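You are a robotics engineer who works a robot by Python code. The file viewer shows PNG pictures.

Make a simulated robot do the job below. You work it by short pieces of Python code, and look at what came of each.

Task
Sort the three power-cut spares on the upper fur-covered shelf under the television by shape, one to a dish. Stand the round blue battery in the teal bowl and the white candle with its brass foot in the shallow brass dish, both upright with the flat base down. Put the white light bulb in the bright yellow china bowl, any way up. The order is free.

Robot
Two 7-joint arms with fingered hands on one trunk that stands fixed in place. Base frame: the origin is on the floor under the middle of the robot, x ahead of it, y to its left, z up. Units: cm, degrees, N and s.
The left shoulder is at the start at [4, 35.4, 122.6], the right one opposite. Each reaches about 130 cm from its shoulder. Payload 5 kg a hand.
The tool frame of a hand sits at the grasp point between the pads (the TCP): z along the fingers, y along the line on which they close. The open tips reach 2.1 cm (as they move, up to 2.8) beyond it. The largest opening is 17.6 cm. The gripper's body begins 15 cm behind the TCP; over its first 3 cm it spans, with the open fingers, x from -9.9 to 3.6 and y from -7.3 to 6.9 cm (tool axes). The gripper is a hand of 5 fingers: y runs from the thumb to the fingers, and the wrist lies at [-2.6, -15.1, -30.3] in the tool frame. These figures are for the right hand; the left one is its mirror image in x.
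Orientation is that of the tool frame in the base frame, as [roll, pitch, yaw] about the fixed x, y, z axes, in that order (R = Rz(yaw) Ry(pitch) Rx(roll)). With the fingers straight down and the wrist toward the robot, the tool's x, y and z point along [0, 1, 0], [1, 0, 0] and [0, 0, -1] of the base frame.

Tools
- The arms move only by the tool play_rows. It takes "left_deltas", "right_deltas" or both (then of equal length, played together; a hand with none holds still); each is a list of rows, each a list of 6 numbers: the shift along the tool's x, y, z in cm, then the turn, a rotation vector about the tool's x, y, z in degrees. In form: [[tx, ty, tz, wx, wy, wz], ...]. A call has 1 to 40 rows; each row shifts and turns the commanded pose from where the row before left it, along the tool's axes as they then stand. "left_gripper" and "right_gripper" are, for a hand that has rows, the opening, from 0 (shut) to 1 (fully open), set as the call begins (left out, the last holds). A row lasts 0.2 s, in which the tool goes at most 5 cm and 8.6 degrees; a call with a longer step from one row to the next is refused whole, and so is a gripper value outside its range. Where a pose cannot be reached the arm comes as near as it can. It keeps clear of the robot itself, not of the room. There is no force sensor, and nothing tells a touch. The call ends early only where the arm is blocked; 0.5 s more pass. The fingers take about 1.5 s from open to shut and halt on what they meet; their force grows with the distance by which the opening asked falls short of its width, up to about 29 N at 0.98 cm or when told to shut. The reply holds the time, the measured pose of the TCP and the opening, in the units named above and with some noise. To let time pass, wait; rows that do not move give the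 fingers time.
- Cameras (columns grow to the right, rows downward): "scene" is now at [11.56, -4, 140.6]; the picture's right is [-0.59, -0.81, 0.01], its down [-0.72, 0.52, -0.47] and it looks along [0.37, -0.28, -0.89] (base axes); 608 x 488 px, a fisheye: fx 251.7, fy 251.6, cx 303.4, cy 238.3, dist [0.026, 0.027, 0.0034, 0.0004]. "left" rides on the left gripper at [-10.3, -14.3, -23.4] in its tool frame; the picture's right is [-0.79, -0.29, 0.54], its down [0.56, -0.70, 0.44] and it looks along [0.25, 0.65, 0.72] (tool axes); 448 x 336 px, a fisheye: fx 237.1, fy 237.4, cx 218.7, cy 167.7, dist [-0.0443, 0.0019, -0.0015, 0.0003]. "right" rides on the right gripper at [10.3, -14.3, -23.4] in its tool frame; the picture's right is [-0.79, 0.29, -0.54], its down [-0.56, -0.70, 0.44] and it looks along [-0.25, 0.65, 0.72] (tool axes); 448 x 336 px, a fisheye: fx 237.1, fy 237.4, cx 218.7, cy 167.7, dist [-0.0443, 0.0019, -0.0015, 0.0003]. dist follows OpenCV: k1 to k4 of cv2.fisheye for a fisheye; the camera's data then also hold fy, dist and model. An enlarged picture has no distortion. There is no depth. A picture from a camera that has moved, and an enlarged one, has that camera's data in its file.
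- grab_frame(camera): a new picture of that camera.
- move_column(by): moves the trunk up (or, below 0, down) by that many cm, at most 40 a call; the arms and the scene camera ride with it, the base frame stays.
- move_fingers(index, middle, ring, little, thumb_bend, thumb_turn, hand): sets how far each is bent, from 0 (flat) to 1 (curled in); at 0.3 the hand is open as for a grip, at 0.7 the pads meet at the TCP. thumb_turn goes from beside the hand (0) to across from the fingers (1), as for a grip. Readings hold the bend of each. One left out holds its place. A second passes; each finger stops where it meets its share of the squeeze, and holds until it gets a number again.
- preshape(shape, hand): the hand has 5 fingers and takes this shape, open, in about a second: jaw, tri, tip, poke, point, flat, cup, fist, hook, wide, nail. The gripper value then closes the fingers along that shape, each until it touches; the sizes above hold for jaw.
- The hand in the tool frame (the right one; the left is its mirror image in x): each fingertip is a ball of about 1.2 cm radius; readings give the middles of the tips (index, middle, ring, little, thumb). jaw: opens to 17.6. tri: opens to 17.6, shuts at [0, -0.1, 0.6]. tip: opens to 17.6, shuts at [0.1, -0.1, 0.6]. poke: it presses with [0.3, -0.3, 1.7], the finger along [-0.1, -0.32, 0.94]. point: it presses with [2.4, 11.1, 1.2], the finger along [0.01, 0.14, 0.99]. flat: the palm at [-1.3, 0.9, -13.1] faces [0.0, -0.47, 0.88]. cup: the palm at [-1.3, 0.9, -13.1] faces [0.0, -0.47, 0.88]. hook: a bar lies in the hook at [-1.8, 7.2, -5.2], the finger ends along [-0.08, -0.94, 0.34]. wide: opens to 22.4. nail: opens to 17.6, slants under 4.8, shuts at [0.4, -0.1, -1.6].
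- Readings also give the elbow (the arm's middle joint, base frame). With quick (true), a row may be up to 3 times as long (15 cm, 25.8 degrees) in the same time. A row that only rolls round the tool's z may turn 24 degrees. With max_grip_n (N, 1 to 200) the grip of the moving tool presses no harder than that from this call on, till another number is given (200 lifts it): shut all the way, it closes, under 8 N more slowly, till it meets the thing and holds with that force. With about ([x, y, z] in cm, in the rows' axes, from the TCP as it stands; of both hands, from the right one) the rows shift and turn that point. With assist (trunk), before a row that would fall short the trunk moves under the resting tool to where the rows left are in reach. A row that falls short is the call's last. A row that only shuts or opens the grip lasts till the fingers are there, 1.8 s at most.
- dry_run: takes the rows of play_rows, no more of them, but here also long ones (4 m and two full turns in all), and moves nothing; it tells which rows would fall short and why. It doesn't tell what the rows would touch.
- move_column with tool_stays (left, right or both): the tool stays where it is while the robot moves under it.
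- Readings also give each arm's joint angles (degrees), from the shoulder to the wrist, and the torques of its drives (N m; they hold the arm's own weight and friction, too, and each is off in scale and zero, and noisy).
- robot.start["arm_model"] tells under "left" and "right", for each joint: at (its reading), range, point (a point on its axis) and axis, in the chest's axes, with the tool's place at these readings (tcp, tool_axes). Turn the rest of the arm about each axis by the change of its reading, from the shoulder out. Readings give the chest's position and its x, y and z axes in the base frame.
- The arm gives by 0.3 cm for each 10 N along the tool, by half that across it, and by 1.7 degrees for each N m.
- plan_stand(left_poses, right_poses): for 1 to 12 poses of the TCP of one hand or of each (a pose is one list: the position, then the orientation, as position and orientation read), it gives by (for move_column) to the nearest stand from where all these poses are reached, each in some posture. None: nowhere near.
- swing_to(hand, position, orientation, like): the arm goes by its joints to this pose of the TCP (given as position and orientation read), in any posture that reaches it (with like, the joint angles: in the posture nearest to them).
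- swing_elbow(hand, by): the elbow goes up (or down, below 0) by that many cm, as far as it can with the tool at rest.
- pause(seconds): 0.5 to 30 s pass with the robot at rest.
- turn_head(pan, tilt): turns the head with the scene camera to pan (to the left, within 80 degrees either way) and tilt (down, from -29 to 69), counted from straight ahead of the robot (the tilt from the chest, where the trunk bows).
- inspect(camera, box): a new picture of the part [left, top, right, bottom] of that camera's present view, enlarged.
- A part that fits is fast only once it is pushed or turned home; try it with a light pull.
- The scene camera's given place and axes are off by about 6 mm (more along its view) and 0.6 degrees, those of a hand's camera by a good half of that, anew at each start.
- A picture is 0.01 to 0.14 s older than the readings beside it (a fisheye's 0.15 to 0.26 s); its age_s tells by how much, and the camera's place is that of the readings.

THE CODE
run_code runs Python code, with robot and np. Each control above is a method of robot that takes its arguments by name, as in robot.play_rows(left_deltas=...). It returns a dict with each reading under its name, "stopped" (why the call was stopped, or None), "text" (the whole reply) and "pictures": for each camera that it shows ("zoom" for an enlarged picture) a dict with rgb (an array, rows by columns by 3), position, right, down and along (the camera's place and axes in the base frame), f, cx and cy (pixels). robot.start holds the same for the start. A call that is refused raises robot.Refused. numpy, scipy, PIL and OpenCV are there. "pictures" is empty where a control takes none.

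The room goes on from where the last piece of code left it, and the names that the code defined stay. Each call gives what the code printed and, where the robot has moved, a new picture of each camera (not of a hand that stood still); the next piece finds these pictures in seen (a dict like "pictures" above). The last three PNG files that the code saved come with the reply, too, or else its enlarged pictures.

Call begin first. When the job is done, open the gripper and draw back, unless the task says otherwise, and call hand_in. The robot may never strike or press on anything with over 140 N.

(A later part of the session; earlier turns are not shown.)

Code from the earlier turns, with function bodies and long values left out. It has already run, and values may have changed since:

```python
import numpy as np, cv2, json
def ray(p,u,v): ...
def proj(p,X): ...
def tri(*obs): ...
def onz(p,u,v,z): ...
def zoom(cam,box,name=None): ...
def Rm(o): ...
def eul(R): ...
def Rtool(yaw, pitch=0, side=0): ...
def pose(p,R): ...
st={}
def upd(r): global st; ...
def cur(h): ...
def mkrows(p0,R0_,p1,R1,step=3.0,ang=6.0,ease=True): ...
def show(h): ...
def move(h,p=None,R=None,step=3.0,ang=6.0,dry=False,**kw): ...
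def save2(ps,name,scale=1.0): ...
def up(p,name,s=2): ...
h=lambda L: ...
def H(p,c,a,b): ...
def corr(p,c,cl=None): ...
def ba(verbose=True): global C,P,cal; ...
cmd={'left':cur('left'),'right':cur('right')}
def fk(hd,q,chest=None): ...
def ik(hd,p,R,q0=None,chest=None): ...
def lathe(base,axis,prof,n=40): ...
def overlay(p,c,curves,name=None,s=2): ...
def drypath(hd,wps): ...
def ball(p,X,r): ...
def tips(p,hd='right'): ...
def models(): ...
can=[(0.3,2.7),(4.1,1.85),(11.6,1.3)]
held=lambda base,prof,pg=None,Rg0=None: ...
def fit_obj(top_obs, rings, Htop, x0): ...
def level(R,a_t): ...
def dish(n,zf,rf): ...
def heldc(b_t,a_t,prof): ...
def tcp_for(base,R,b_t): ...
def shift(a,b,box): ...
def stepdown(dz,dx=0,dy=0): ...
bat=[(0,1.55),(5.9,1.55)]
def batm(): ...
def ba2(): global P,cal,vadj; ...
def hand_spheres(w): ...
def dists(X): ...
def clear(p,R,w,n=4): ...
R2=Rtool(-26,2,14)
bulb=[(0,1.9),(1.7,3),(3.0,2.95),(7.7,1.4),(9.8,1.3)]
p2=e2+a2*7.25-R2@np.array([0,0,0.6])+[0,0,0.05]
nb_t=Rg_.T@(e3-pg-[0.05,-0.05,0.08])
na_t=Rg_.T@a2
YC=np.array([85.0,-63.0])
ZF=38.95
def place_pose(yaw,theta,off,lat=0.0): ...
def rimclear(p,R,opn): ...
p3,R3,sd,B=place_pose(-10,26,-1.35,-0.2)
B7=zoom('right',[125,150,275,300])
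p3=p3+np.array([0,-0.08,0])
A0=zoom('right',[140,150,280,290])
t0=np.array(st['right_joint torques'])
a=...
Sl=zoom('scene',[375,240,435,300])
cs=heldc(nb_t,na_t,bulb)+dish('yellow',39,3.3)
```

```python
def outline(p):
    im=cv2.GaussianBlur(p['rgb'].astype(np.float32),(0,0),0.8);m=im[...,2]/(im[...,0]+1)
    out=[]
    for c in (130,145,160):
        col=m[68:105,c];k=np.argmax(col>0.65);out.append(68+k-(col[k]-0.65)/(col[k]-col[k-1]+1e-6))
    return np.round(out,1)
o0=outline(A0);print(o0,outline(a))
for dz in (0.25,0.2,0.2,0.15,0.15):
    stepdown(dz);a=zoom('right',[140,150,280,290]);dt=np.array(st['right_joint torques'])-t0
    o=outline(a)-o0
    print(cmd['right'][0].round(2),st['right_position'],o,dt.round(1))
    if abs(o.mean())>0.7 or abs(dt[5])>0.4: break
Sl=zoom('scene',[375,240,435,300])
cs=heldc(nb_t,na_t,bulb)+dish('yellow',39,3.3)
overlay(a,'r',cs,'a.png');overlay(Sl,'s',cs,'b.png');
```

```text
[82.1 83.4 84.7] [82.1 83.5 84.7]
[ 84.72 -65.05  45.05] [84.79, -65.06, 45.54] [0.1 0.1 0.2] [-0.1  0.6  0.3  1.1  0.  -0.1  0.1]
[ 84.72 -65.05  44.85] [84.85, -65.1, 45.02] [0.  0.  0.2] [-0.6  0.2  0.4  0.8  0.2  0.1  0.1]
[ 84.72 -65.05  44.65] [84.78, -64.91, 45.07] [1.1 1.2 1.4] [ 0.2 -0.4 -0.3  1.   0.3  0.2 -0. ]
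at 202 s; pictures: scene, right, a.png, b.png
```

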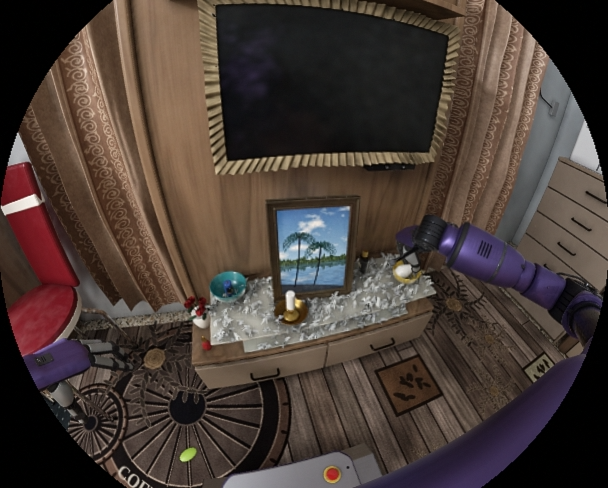

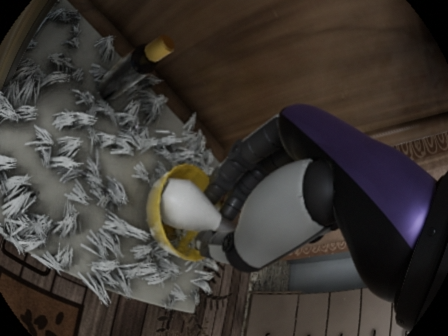

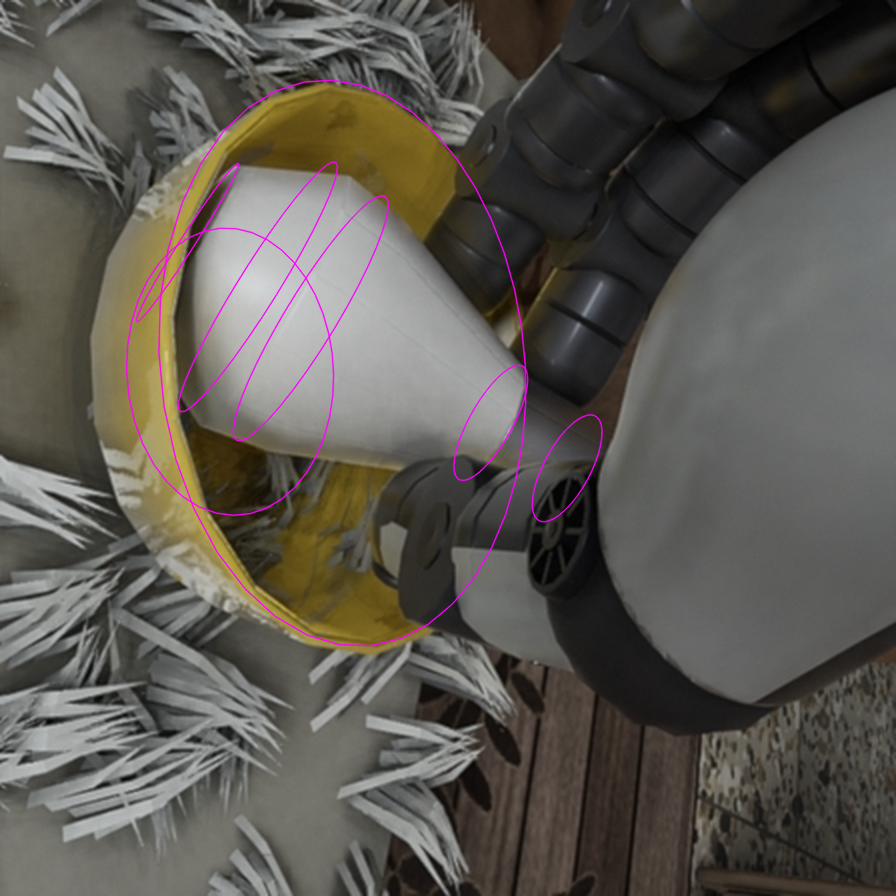

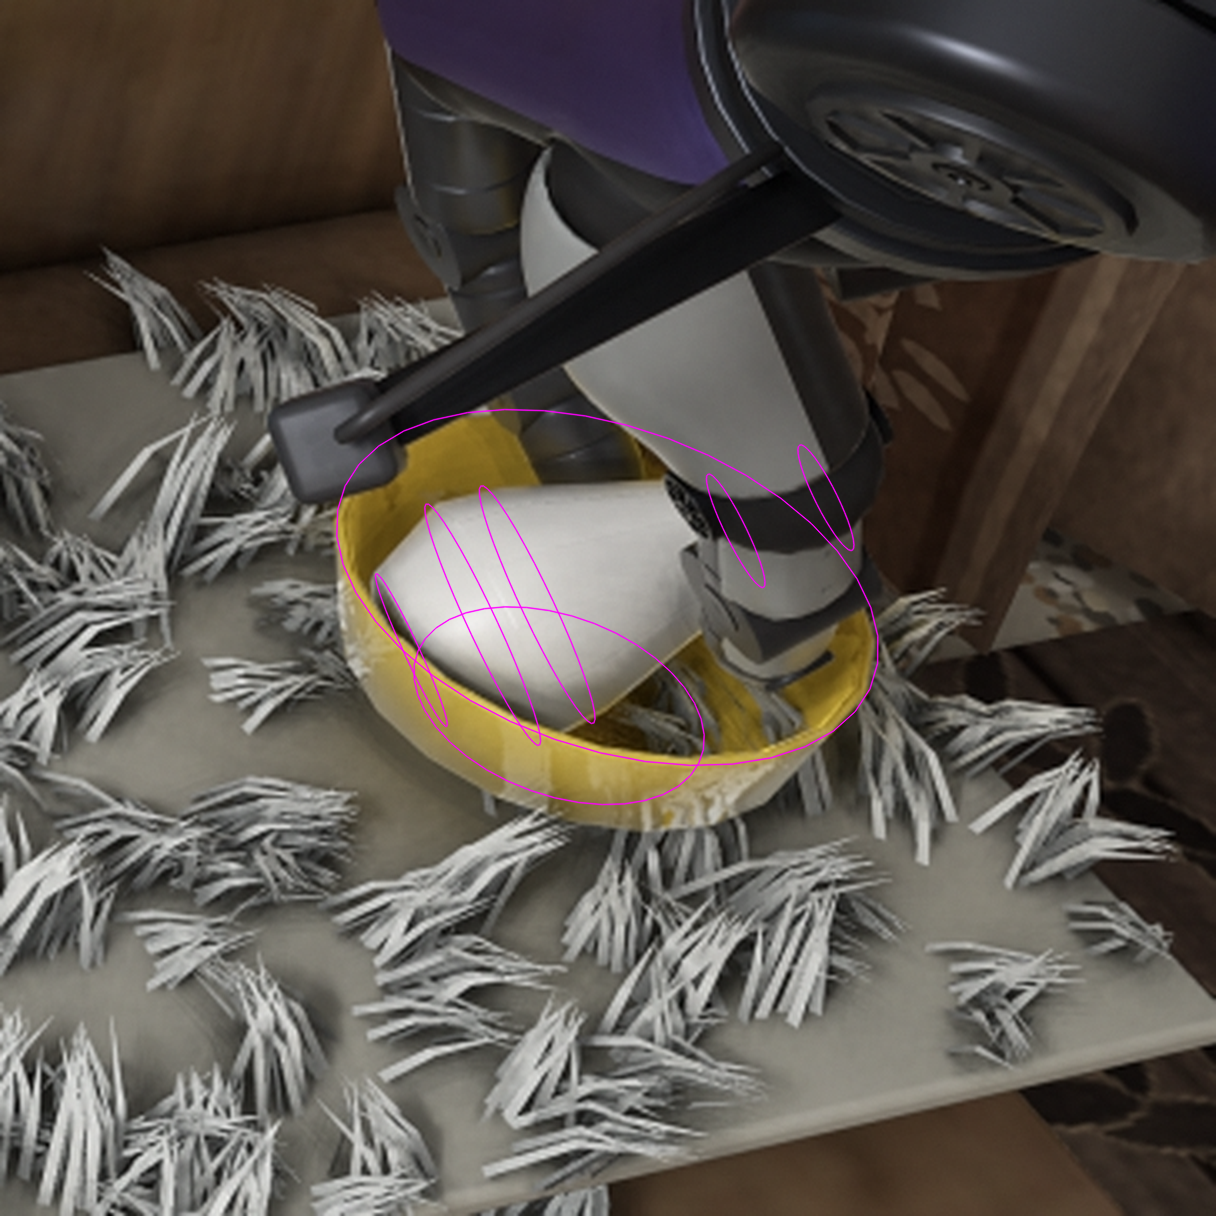

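```python
upd(robot.play_rows(right_deltas=[[0]*6]*4,right_gripper=0.0,max_grip_n=2))
r=upd(robot.play_rows(right_deltas=[[0]*6]*5,right_gripper=0.2));print(r['right_fingertips'],r['right_grip_width'])
r=upd(robot.play_rows(right_deltas=[[0]*6]*6,right_gripper=0.25));print(r['right_fingertips'],r['right_grip_width'],st['right_position'])
a=zoom('right',[140,150,280,290]);Sl=zoom('scene',[375,240,435,300])
cs=dish('yellow',39,3.3)[:1]
overlay(a,'r',cs,'a.png');overlay(Sl,'s',cs,'b.png');
```

```text
[[1.5, 3.02, 0.75], [-1.46, 2.98, 0.74], [-4.29, -1.3, -9.73], [-6.35, -1.45, -10.94], [0.03, -3.21, 0.63]] 3.29
[[1.51, 3.45, 0.9], [-1.52, 3.51, 0.72], [-4.29, -1.3, -9.73], [-6.35, -1.45, -10.94], [0.02, -3.6, 0.62]] 4.07 [84.78, -64.89, 45.07]
at 207 s; pictures: scene, right, a.png, b.png
```

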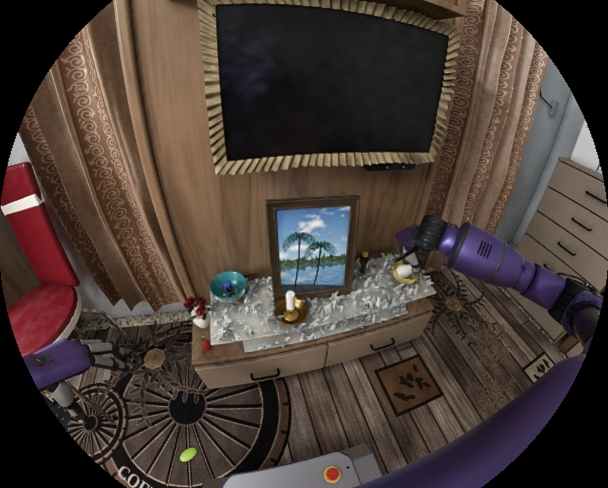

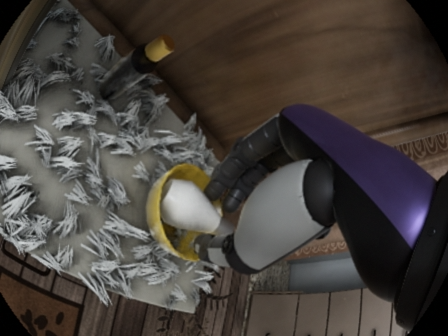

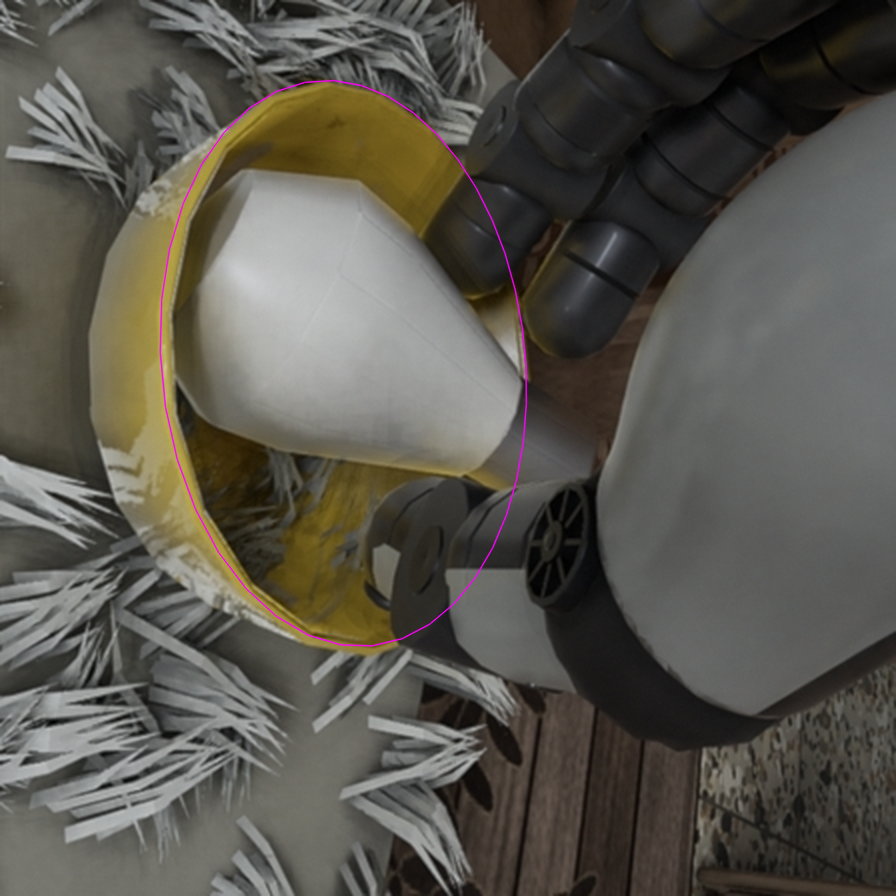

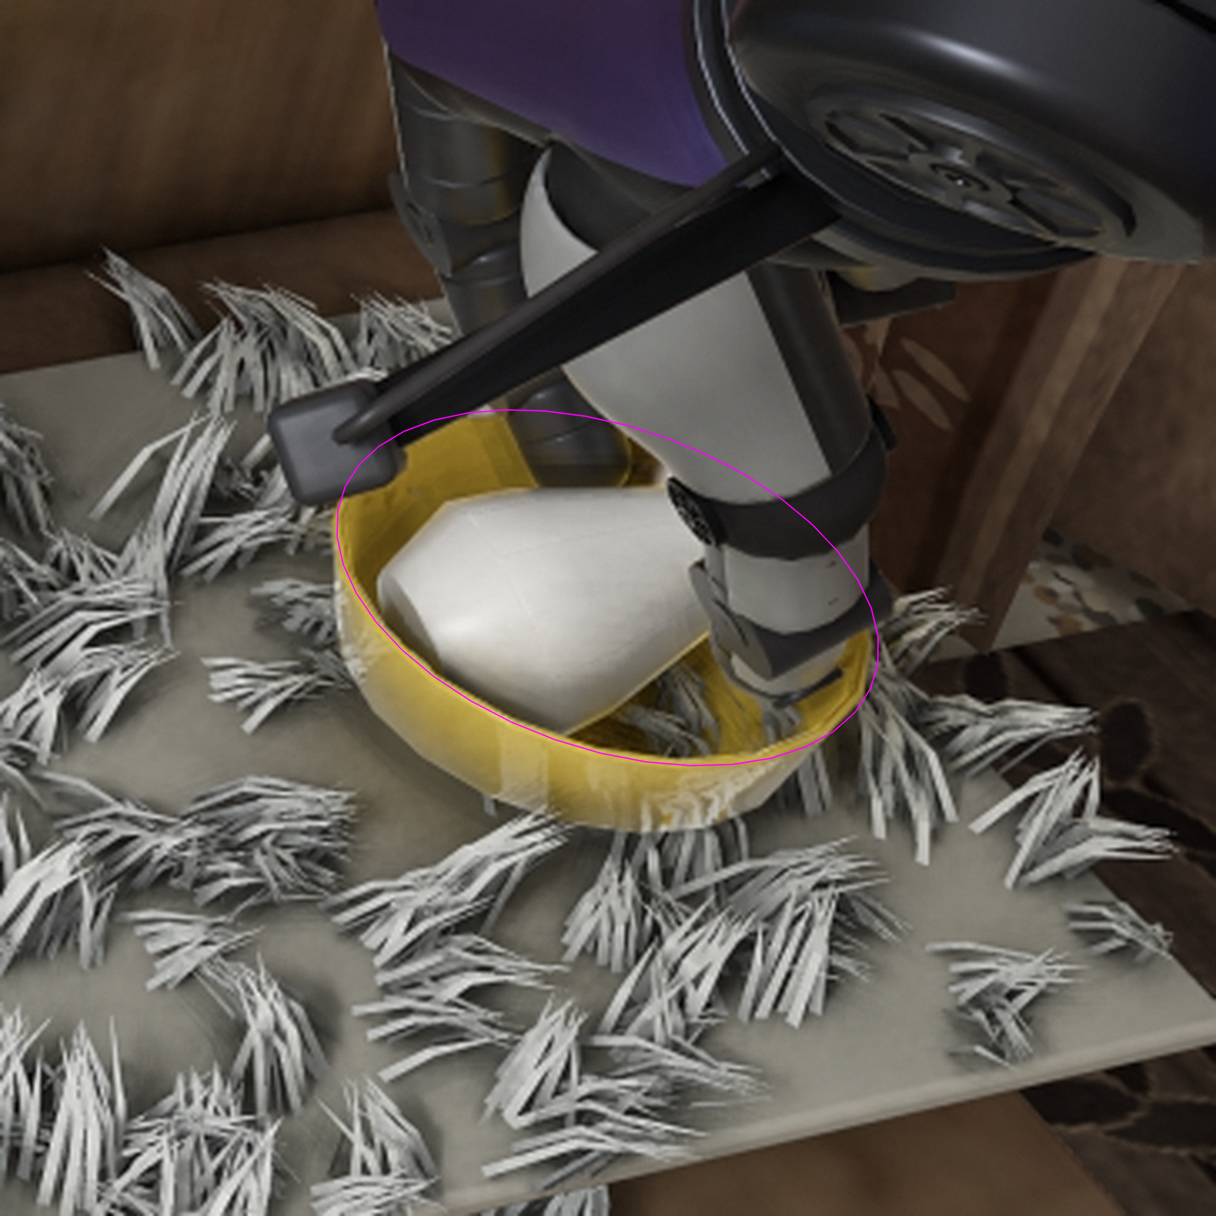

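```python
p=cmd['right'][0].copy()
move('right',p+[0,-0.3,1.6],R3,step=0.4);
upd(robot.play_rows(right_deltas=[[0]*6]*3,right_gripper=0.36))
move('right',p+[0,-0.5,5],R3,step=0.8);
move('right',p+[-3,-1,12],Rtool(-10,2,-8),step=1.5,ang=3);
upd(robot.pause(seconds=2))
a=zoom('right',[110,170,250,310]);Sl=zoom('scene',[378,245,434,301])
overlay(a,'r',cs,'a.png');overlay(Sl,'s',cs,'b.png');
```

```text
t 208.5 right [84.78, -65.4, 46.41] [177.4, 23.9, 79.6] w 4.07 q [65.2, 62.4, -47.9, 108.7, 26.3, -81.5, 41.2] elbow [30.85, -78.61, 72.75]
t 216.0 right [84.7, -65.42, 49.95] [177.4, 23.9, 79.6] w 5.78 q [67.1, 63.0, -46.4, 109.8, 28.5, -84.0, 39.4] elbow [31.17, -78.67, 73.74]
t 218.3 right [81.66, -65.94, 56.93] [177.6, 8.0, 79.7] w 5.79 q [64.4, 74.3, -37.5, 113.1, 48.8, -74.0, 41.8] elbow [24.25, -82.61, 80.09]
at 220 s; pictures: scene, right, a.png, b.png
```

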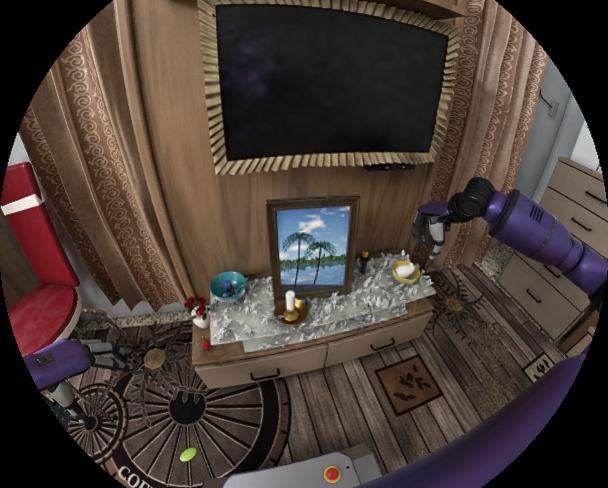

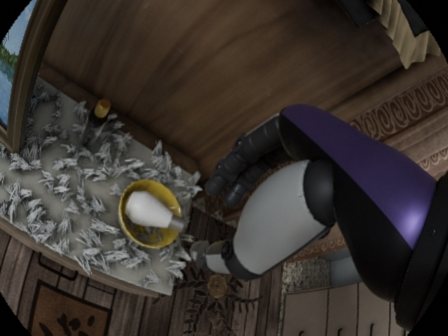

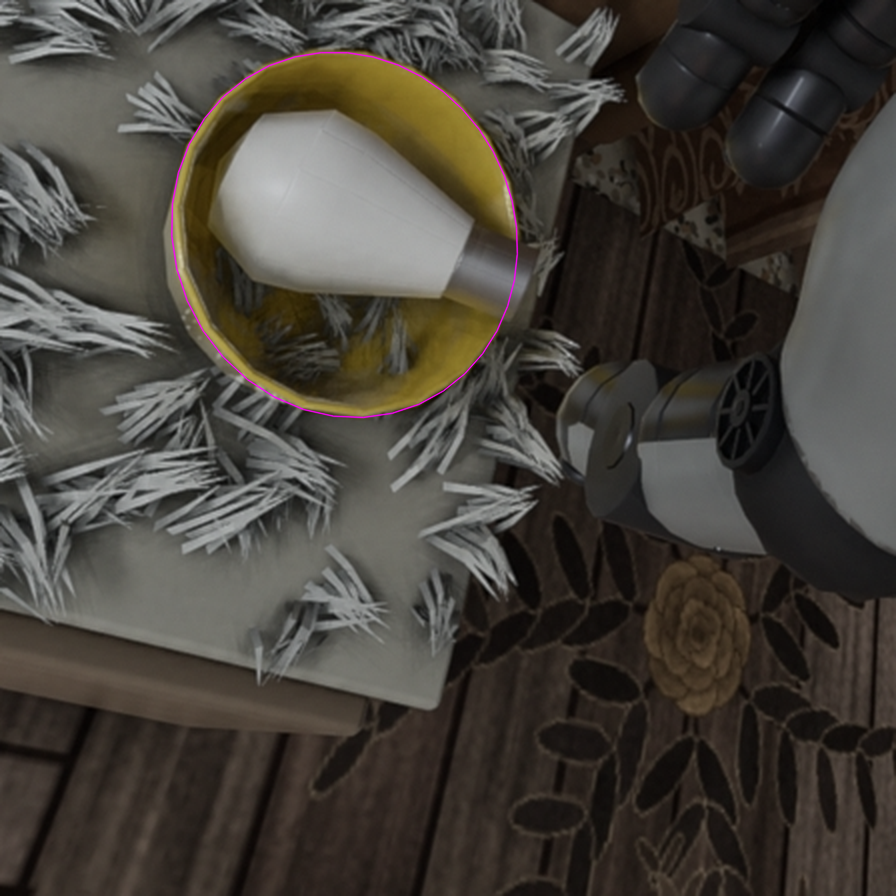

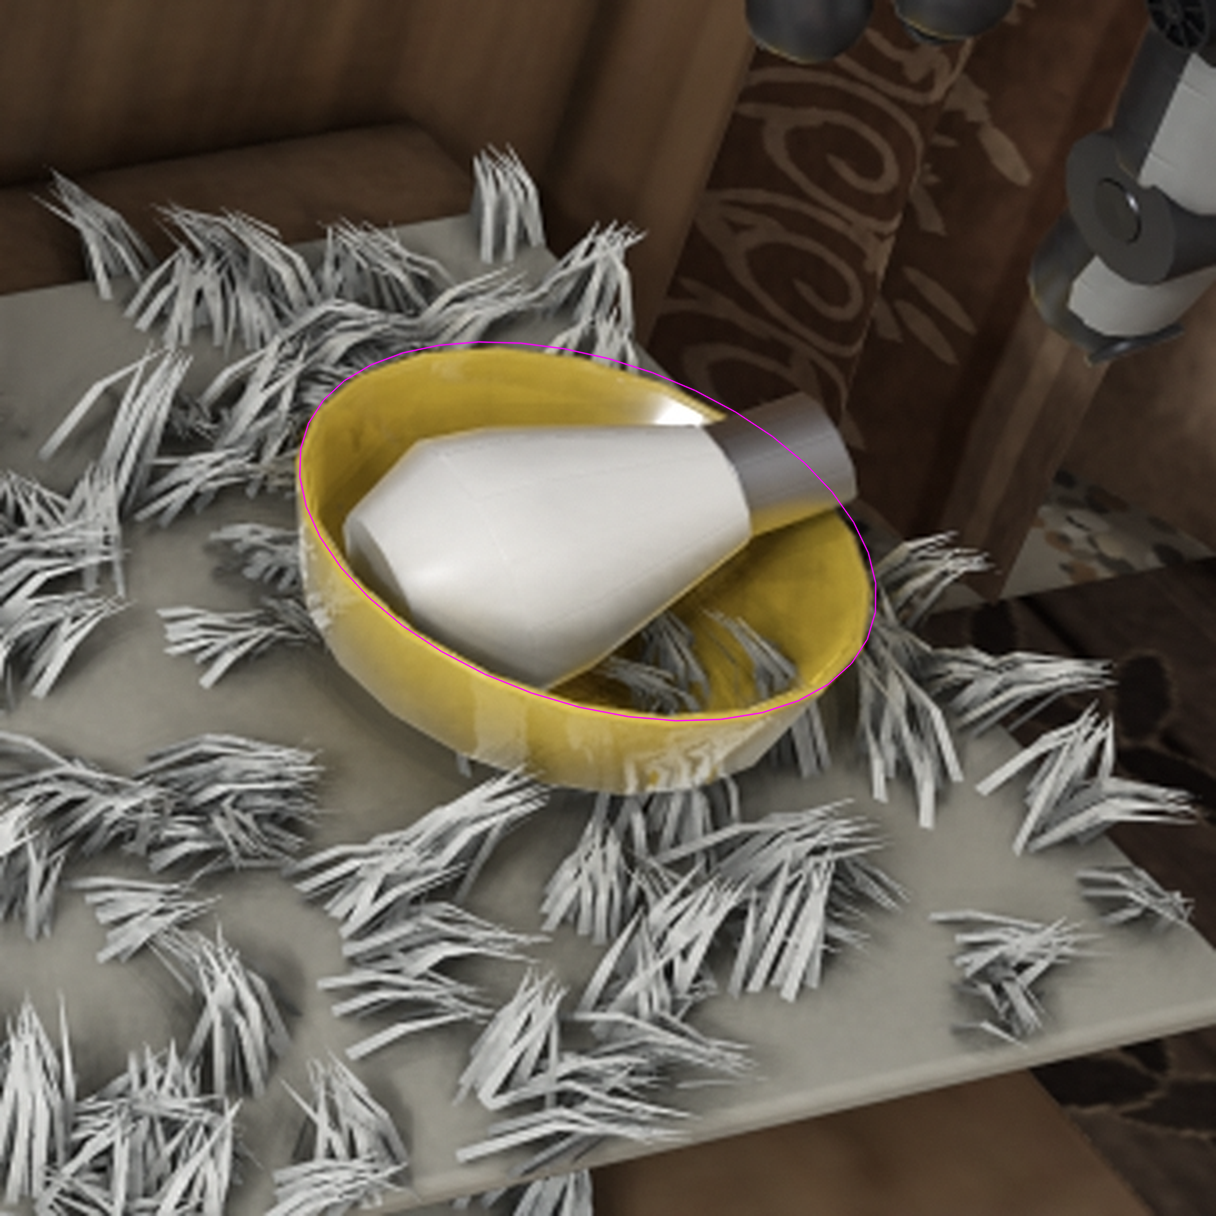

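```python
def T2(u,v): return ((u+.5)/2-.5,(v+.5)/2-.5)
E=tri((corr(a,'r'),*T2(521,281)),(corr(Sl,'s'),*T2(830,445)));N=tri((corr(a,'r'),*T2(456,258)),(corr(Sl,'s'),*T2(724,483)));F=tri((corr(a,'r'),*T2(240,170)),(corr(Sl,'s'),*T2(387,585)))
print(E,N,F)
ax_=E[0]-F[0];L=np.linalg.norm(ax_);ax_/=L;print('len',L,'tilt',np.degrees(np.arcsin(ax_[2])),'mid',(E[0]+F[0])/2,'globe',F[0]+2.4*ax_)
B=np.concatenate(lathe(F[0],ax_,bulb,73));print('lowest',B[:,2].min(),'max r',np.hypot(B[:,0]-85,B[:,1]+63).max())
overlay(a,'r',cs+lathe(F[0],ax_,bulb),'a.png');overlay(Sl,'s',cs+lathe(F[0],ax_,bulb),'b.png');
upd(robot.pause(seconds=4));S2_=zoom('scene',[378,245,434,301]);print(shift(Sl['rgb'],S2_['rgb'],(170,190,430,340)))
```

```text
(array([ 84.87, -68.74,  44.17]), [0.11, 0.11]) (array([ 85.06, -66.51,  43.36]), [0.06, 0.06]) (array([ 85.77, -59.18,  41.27]), [0.04, 0.04])
len 10.03063308071828 tilt 16.8049411020606 mid [ 85.32 -63.96  42.72] globe [ 85.55465965 -61.46739301  41.96387445]
lowest 38.892087706372585 max r 5.927406121620865
(0.0, -0.0, 1.0)
at 224 s; pictures: scene, a.png, b.png
```

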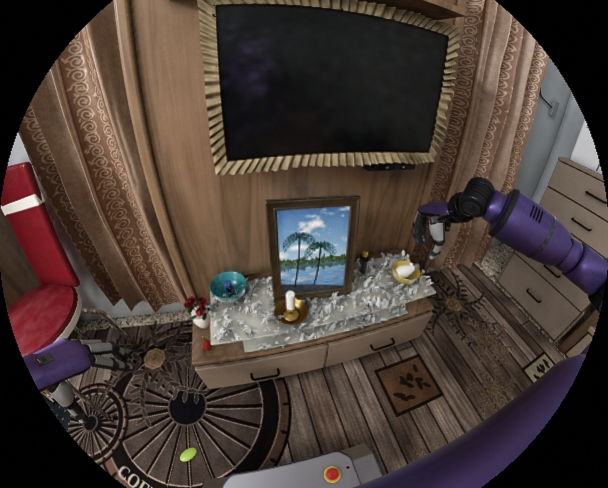

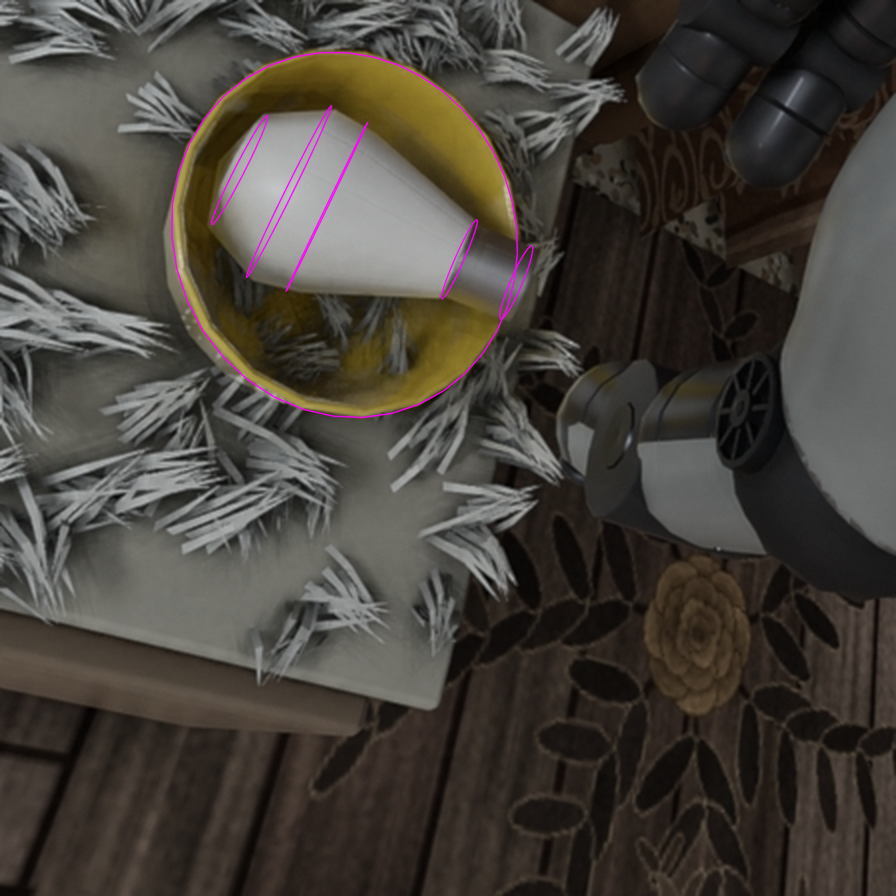

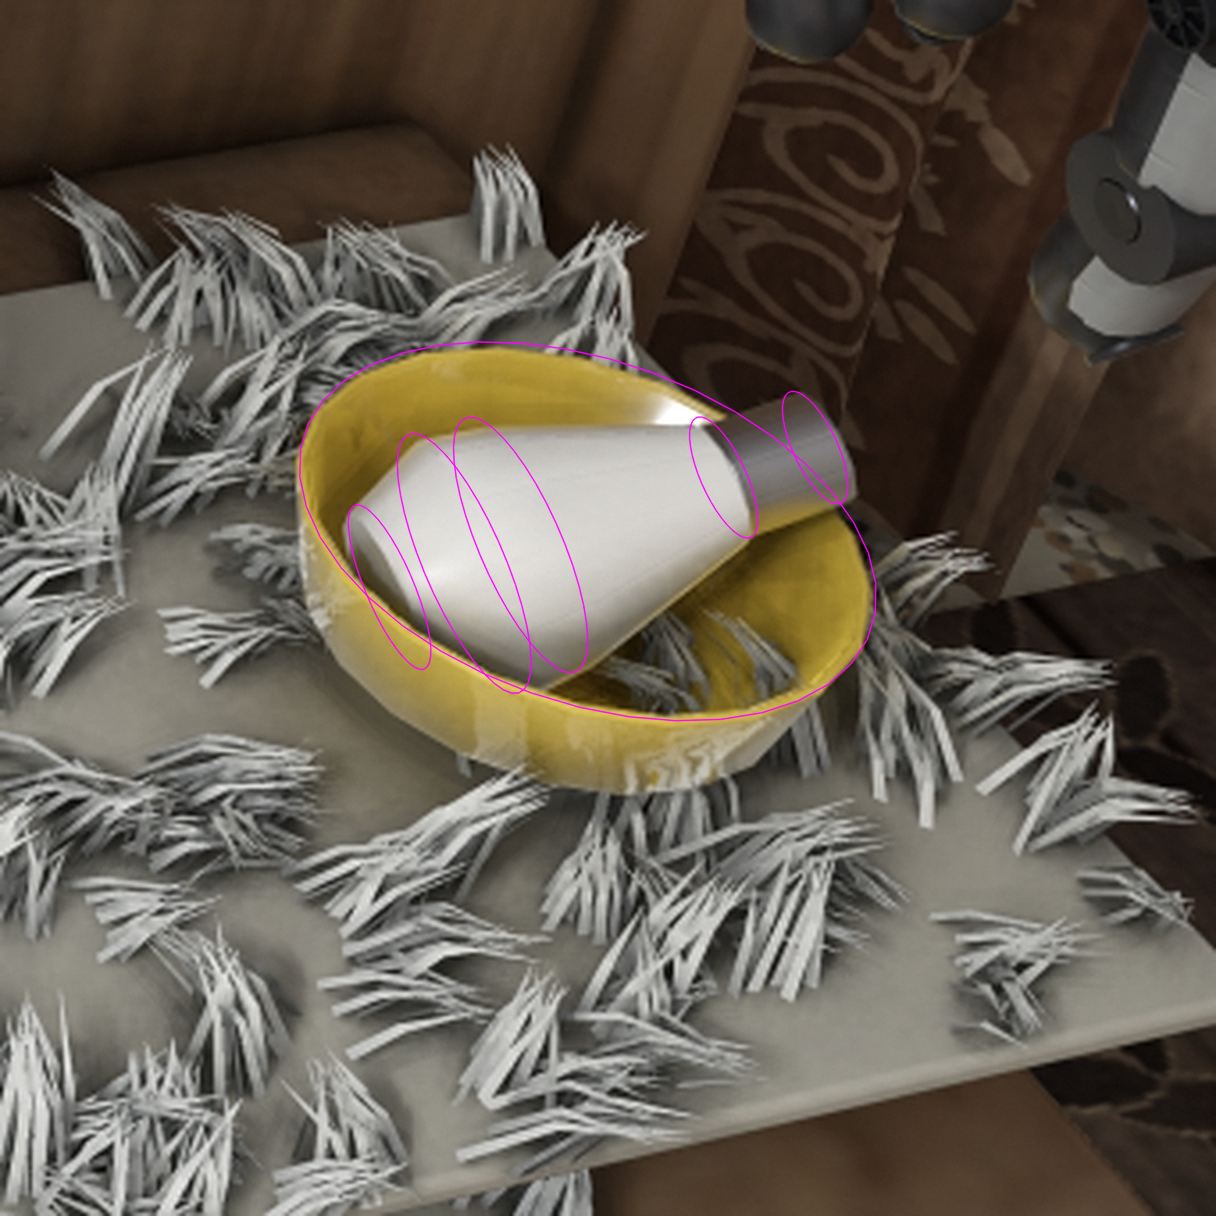

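```python
move('right',(60,-68,60),Rtool(-5,5,0),step=2.5);
upd(robot.play_rows(right_deltas=[[0]*6]*8,right_gripper=1.0,max_grip_n=200));show('right');show('left')
upd(robot.pause(seconds=2))
F1=zoom('scene',[180,185,445,345]);F2=zoom('scene',[195,255,325,345]);F3=zoom('left',[170,0,300,90])
def mark(X): return lathe(X,[0,0,1],[(0,0.5)])
cs=mark(P['fTL'])+mark(P['fTR'])+mark(P['bottle'])+mark(P['fBL'])+sum([dish(n,39,3)[:1] for n in('teal','brass','yellow')],[])
overlay(F1,'s',cs,'a.png')
cs2=lathe([78.85,-12.85,38.95],[0,0,1],can)+lathe([94.35,7.75,38.95],[0,0,1],bat)
overlay(F2,'s',cs2,'b.png');overlay(F3,'l',cs2,'c.png');
```

```text
t 227.1 right [60.04, -67.95, 59.87] [174.8, 0.1, 85.0] w 5.79 q [59.7, 118.0, -55.4, 133.7, 59.6, -30.1, 53.2] elbow [0.54, -80.92, 108.13]
t 233.6 right [60.04, -67.95, 59.88] [174.9, 0.2, 85.0] w 16.83 q [59.6, 118.0, -55.2, 133.7, 59.8, -30.4, 53.2] elbow [0.54, -80.92, 108.13]
t 233.6 left [56.03, 46.13, 46.03] [175.2, 0.2, 49.9] w 17.59 q [-9.8, 61.2, 23.4, 136.4, 72.0, -57.4, -11.2] elbow [2.2, 79.8, 69.03]
at 236 s; pictures: scene, right, a.png, b.png, c.png
```

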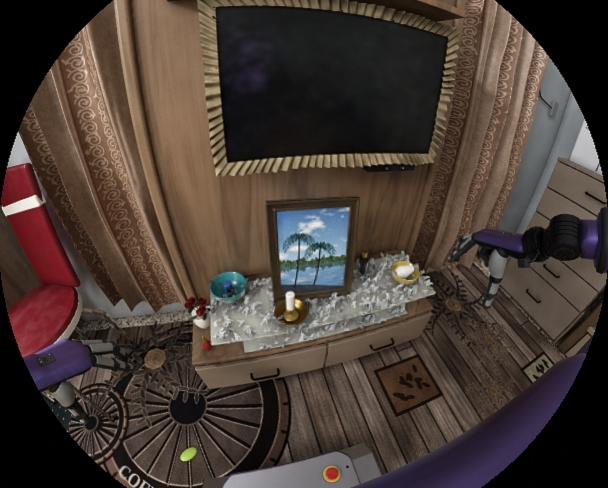

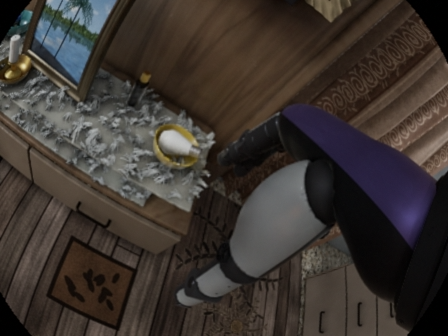

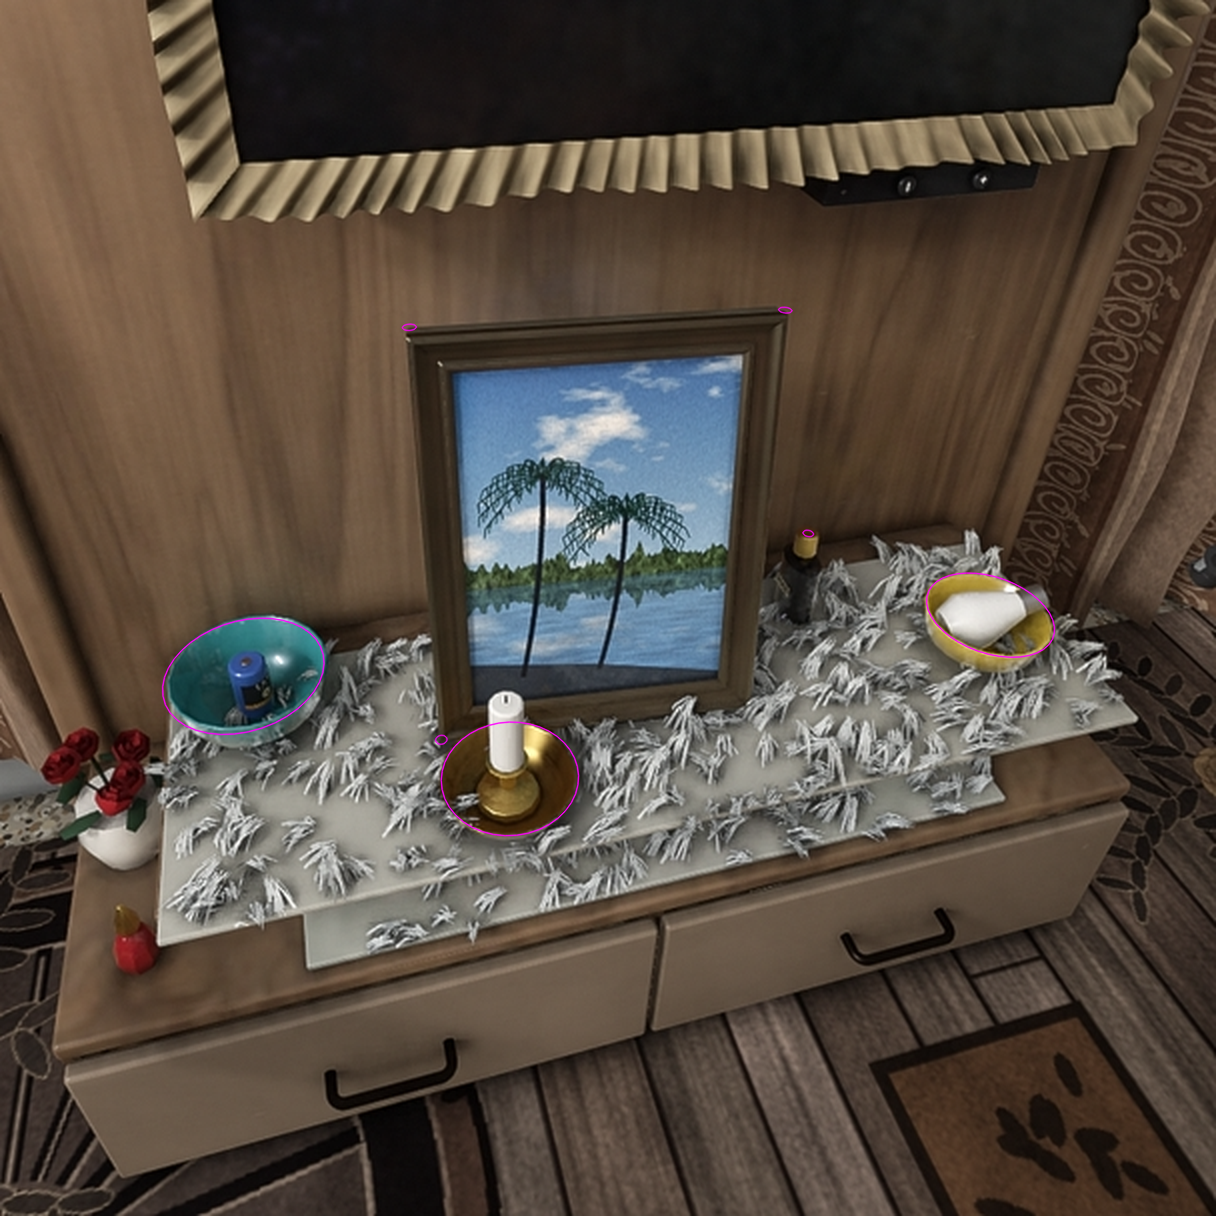

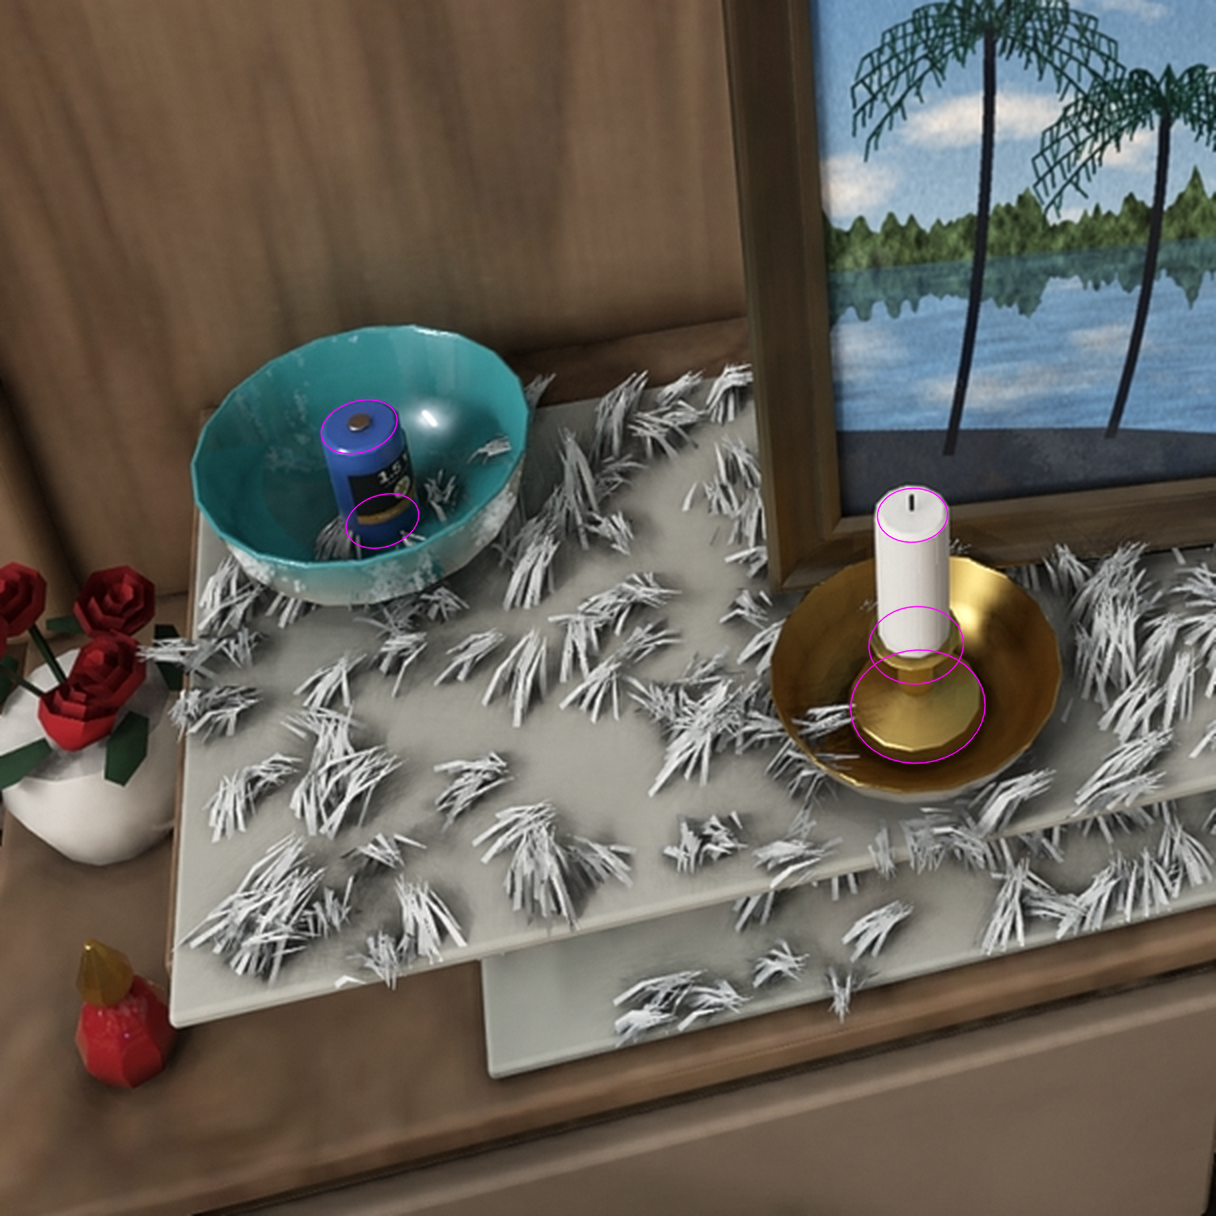

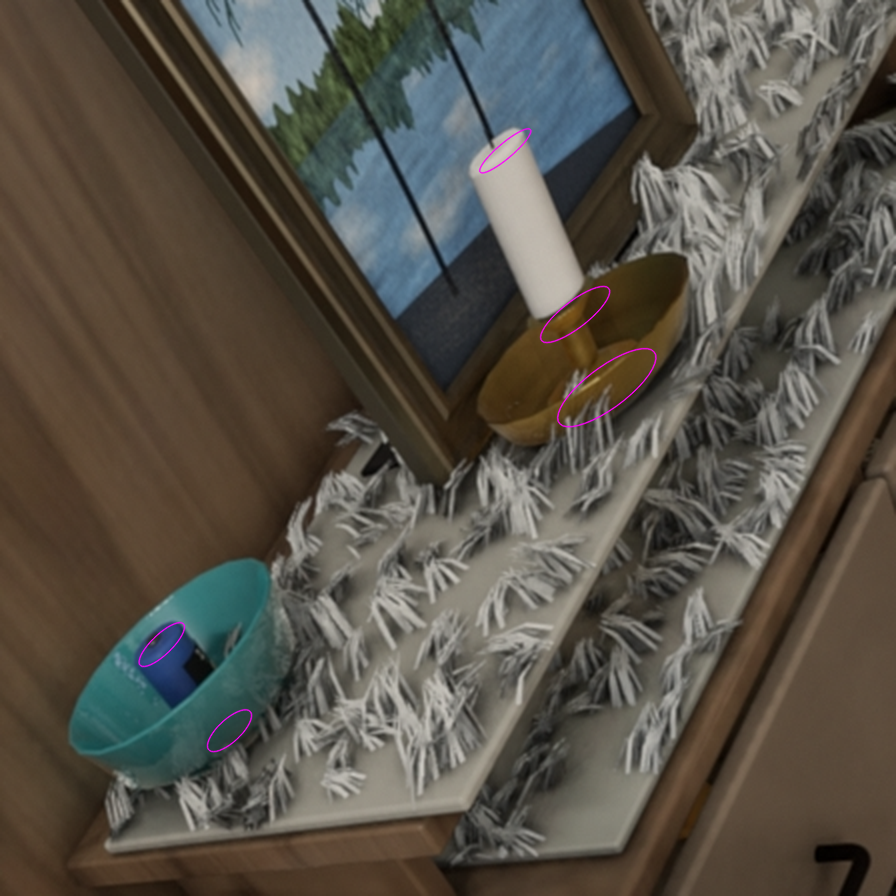

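Request:
hand_in()

```text
Handed in.
```

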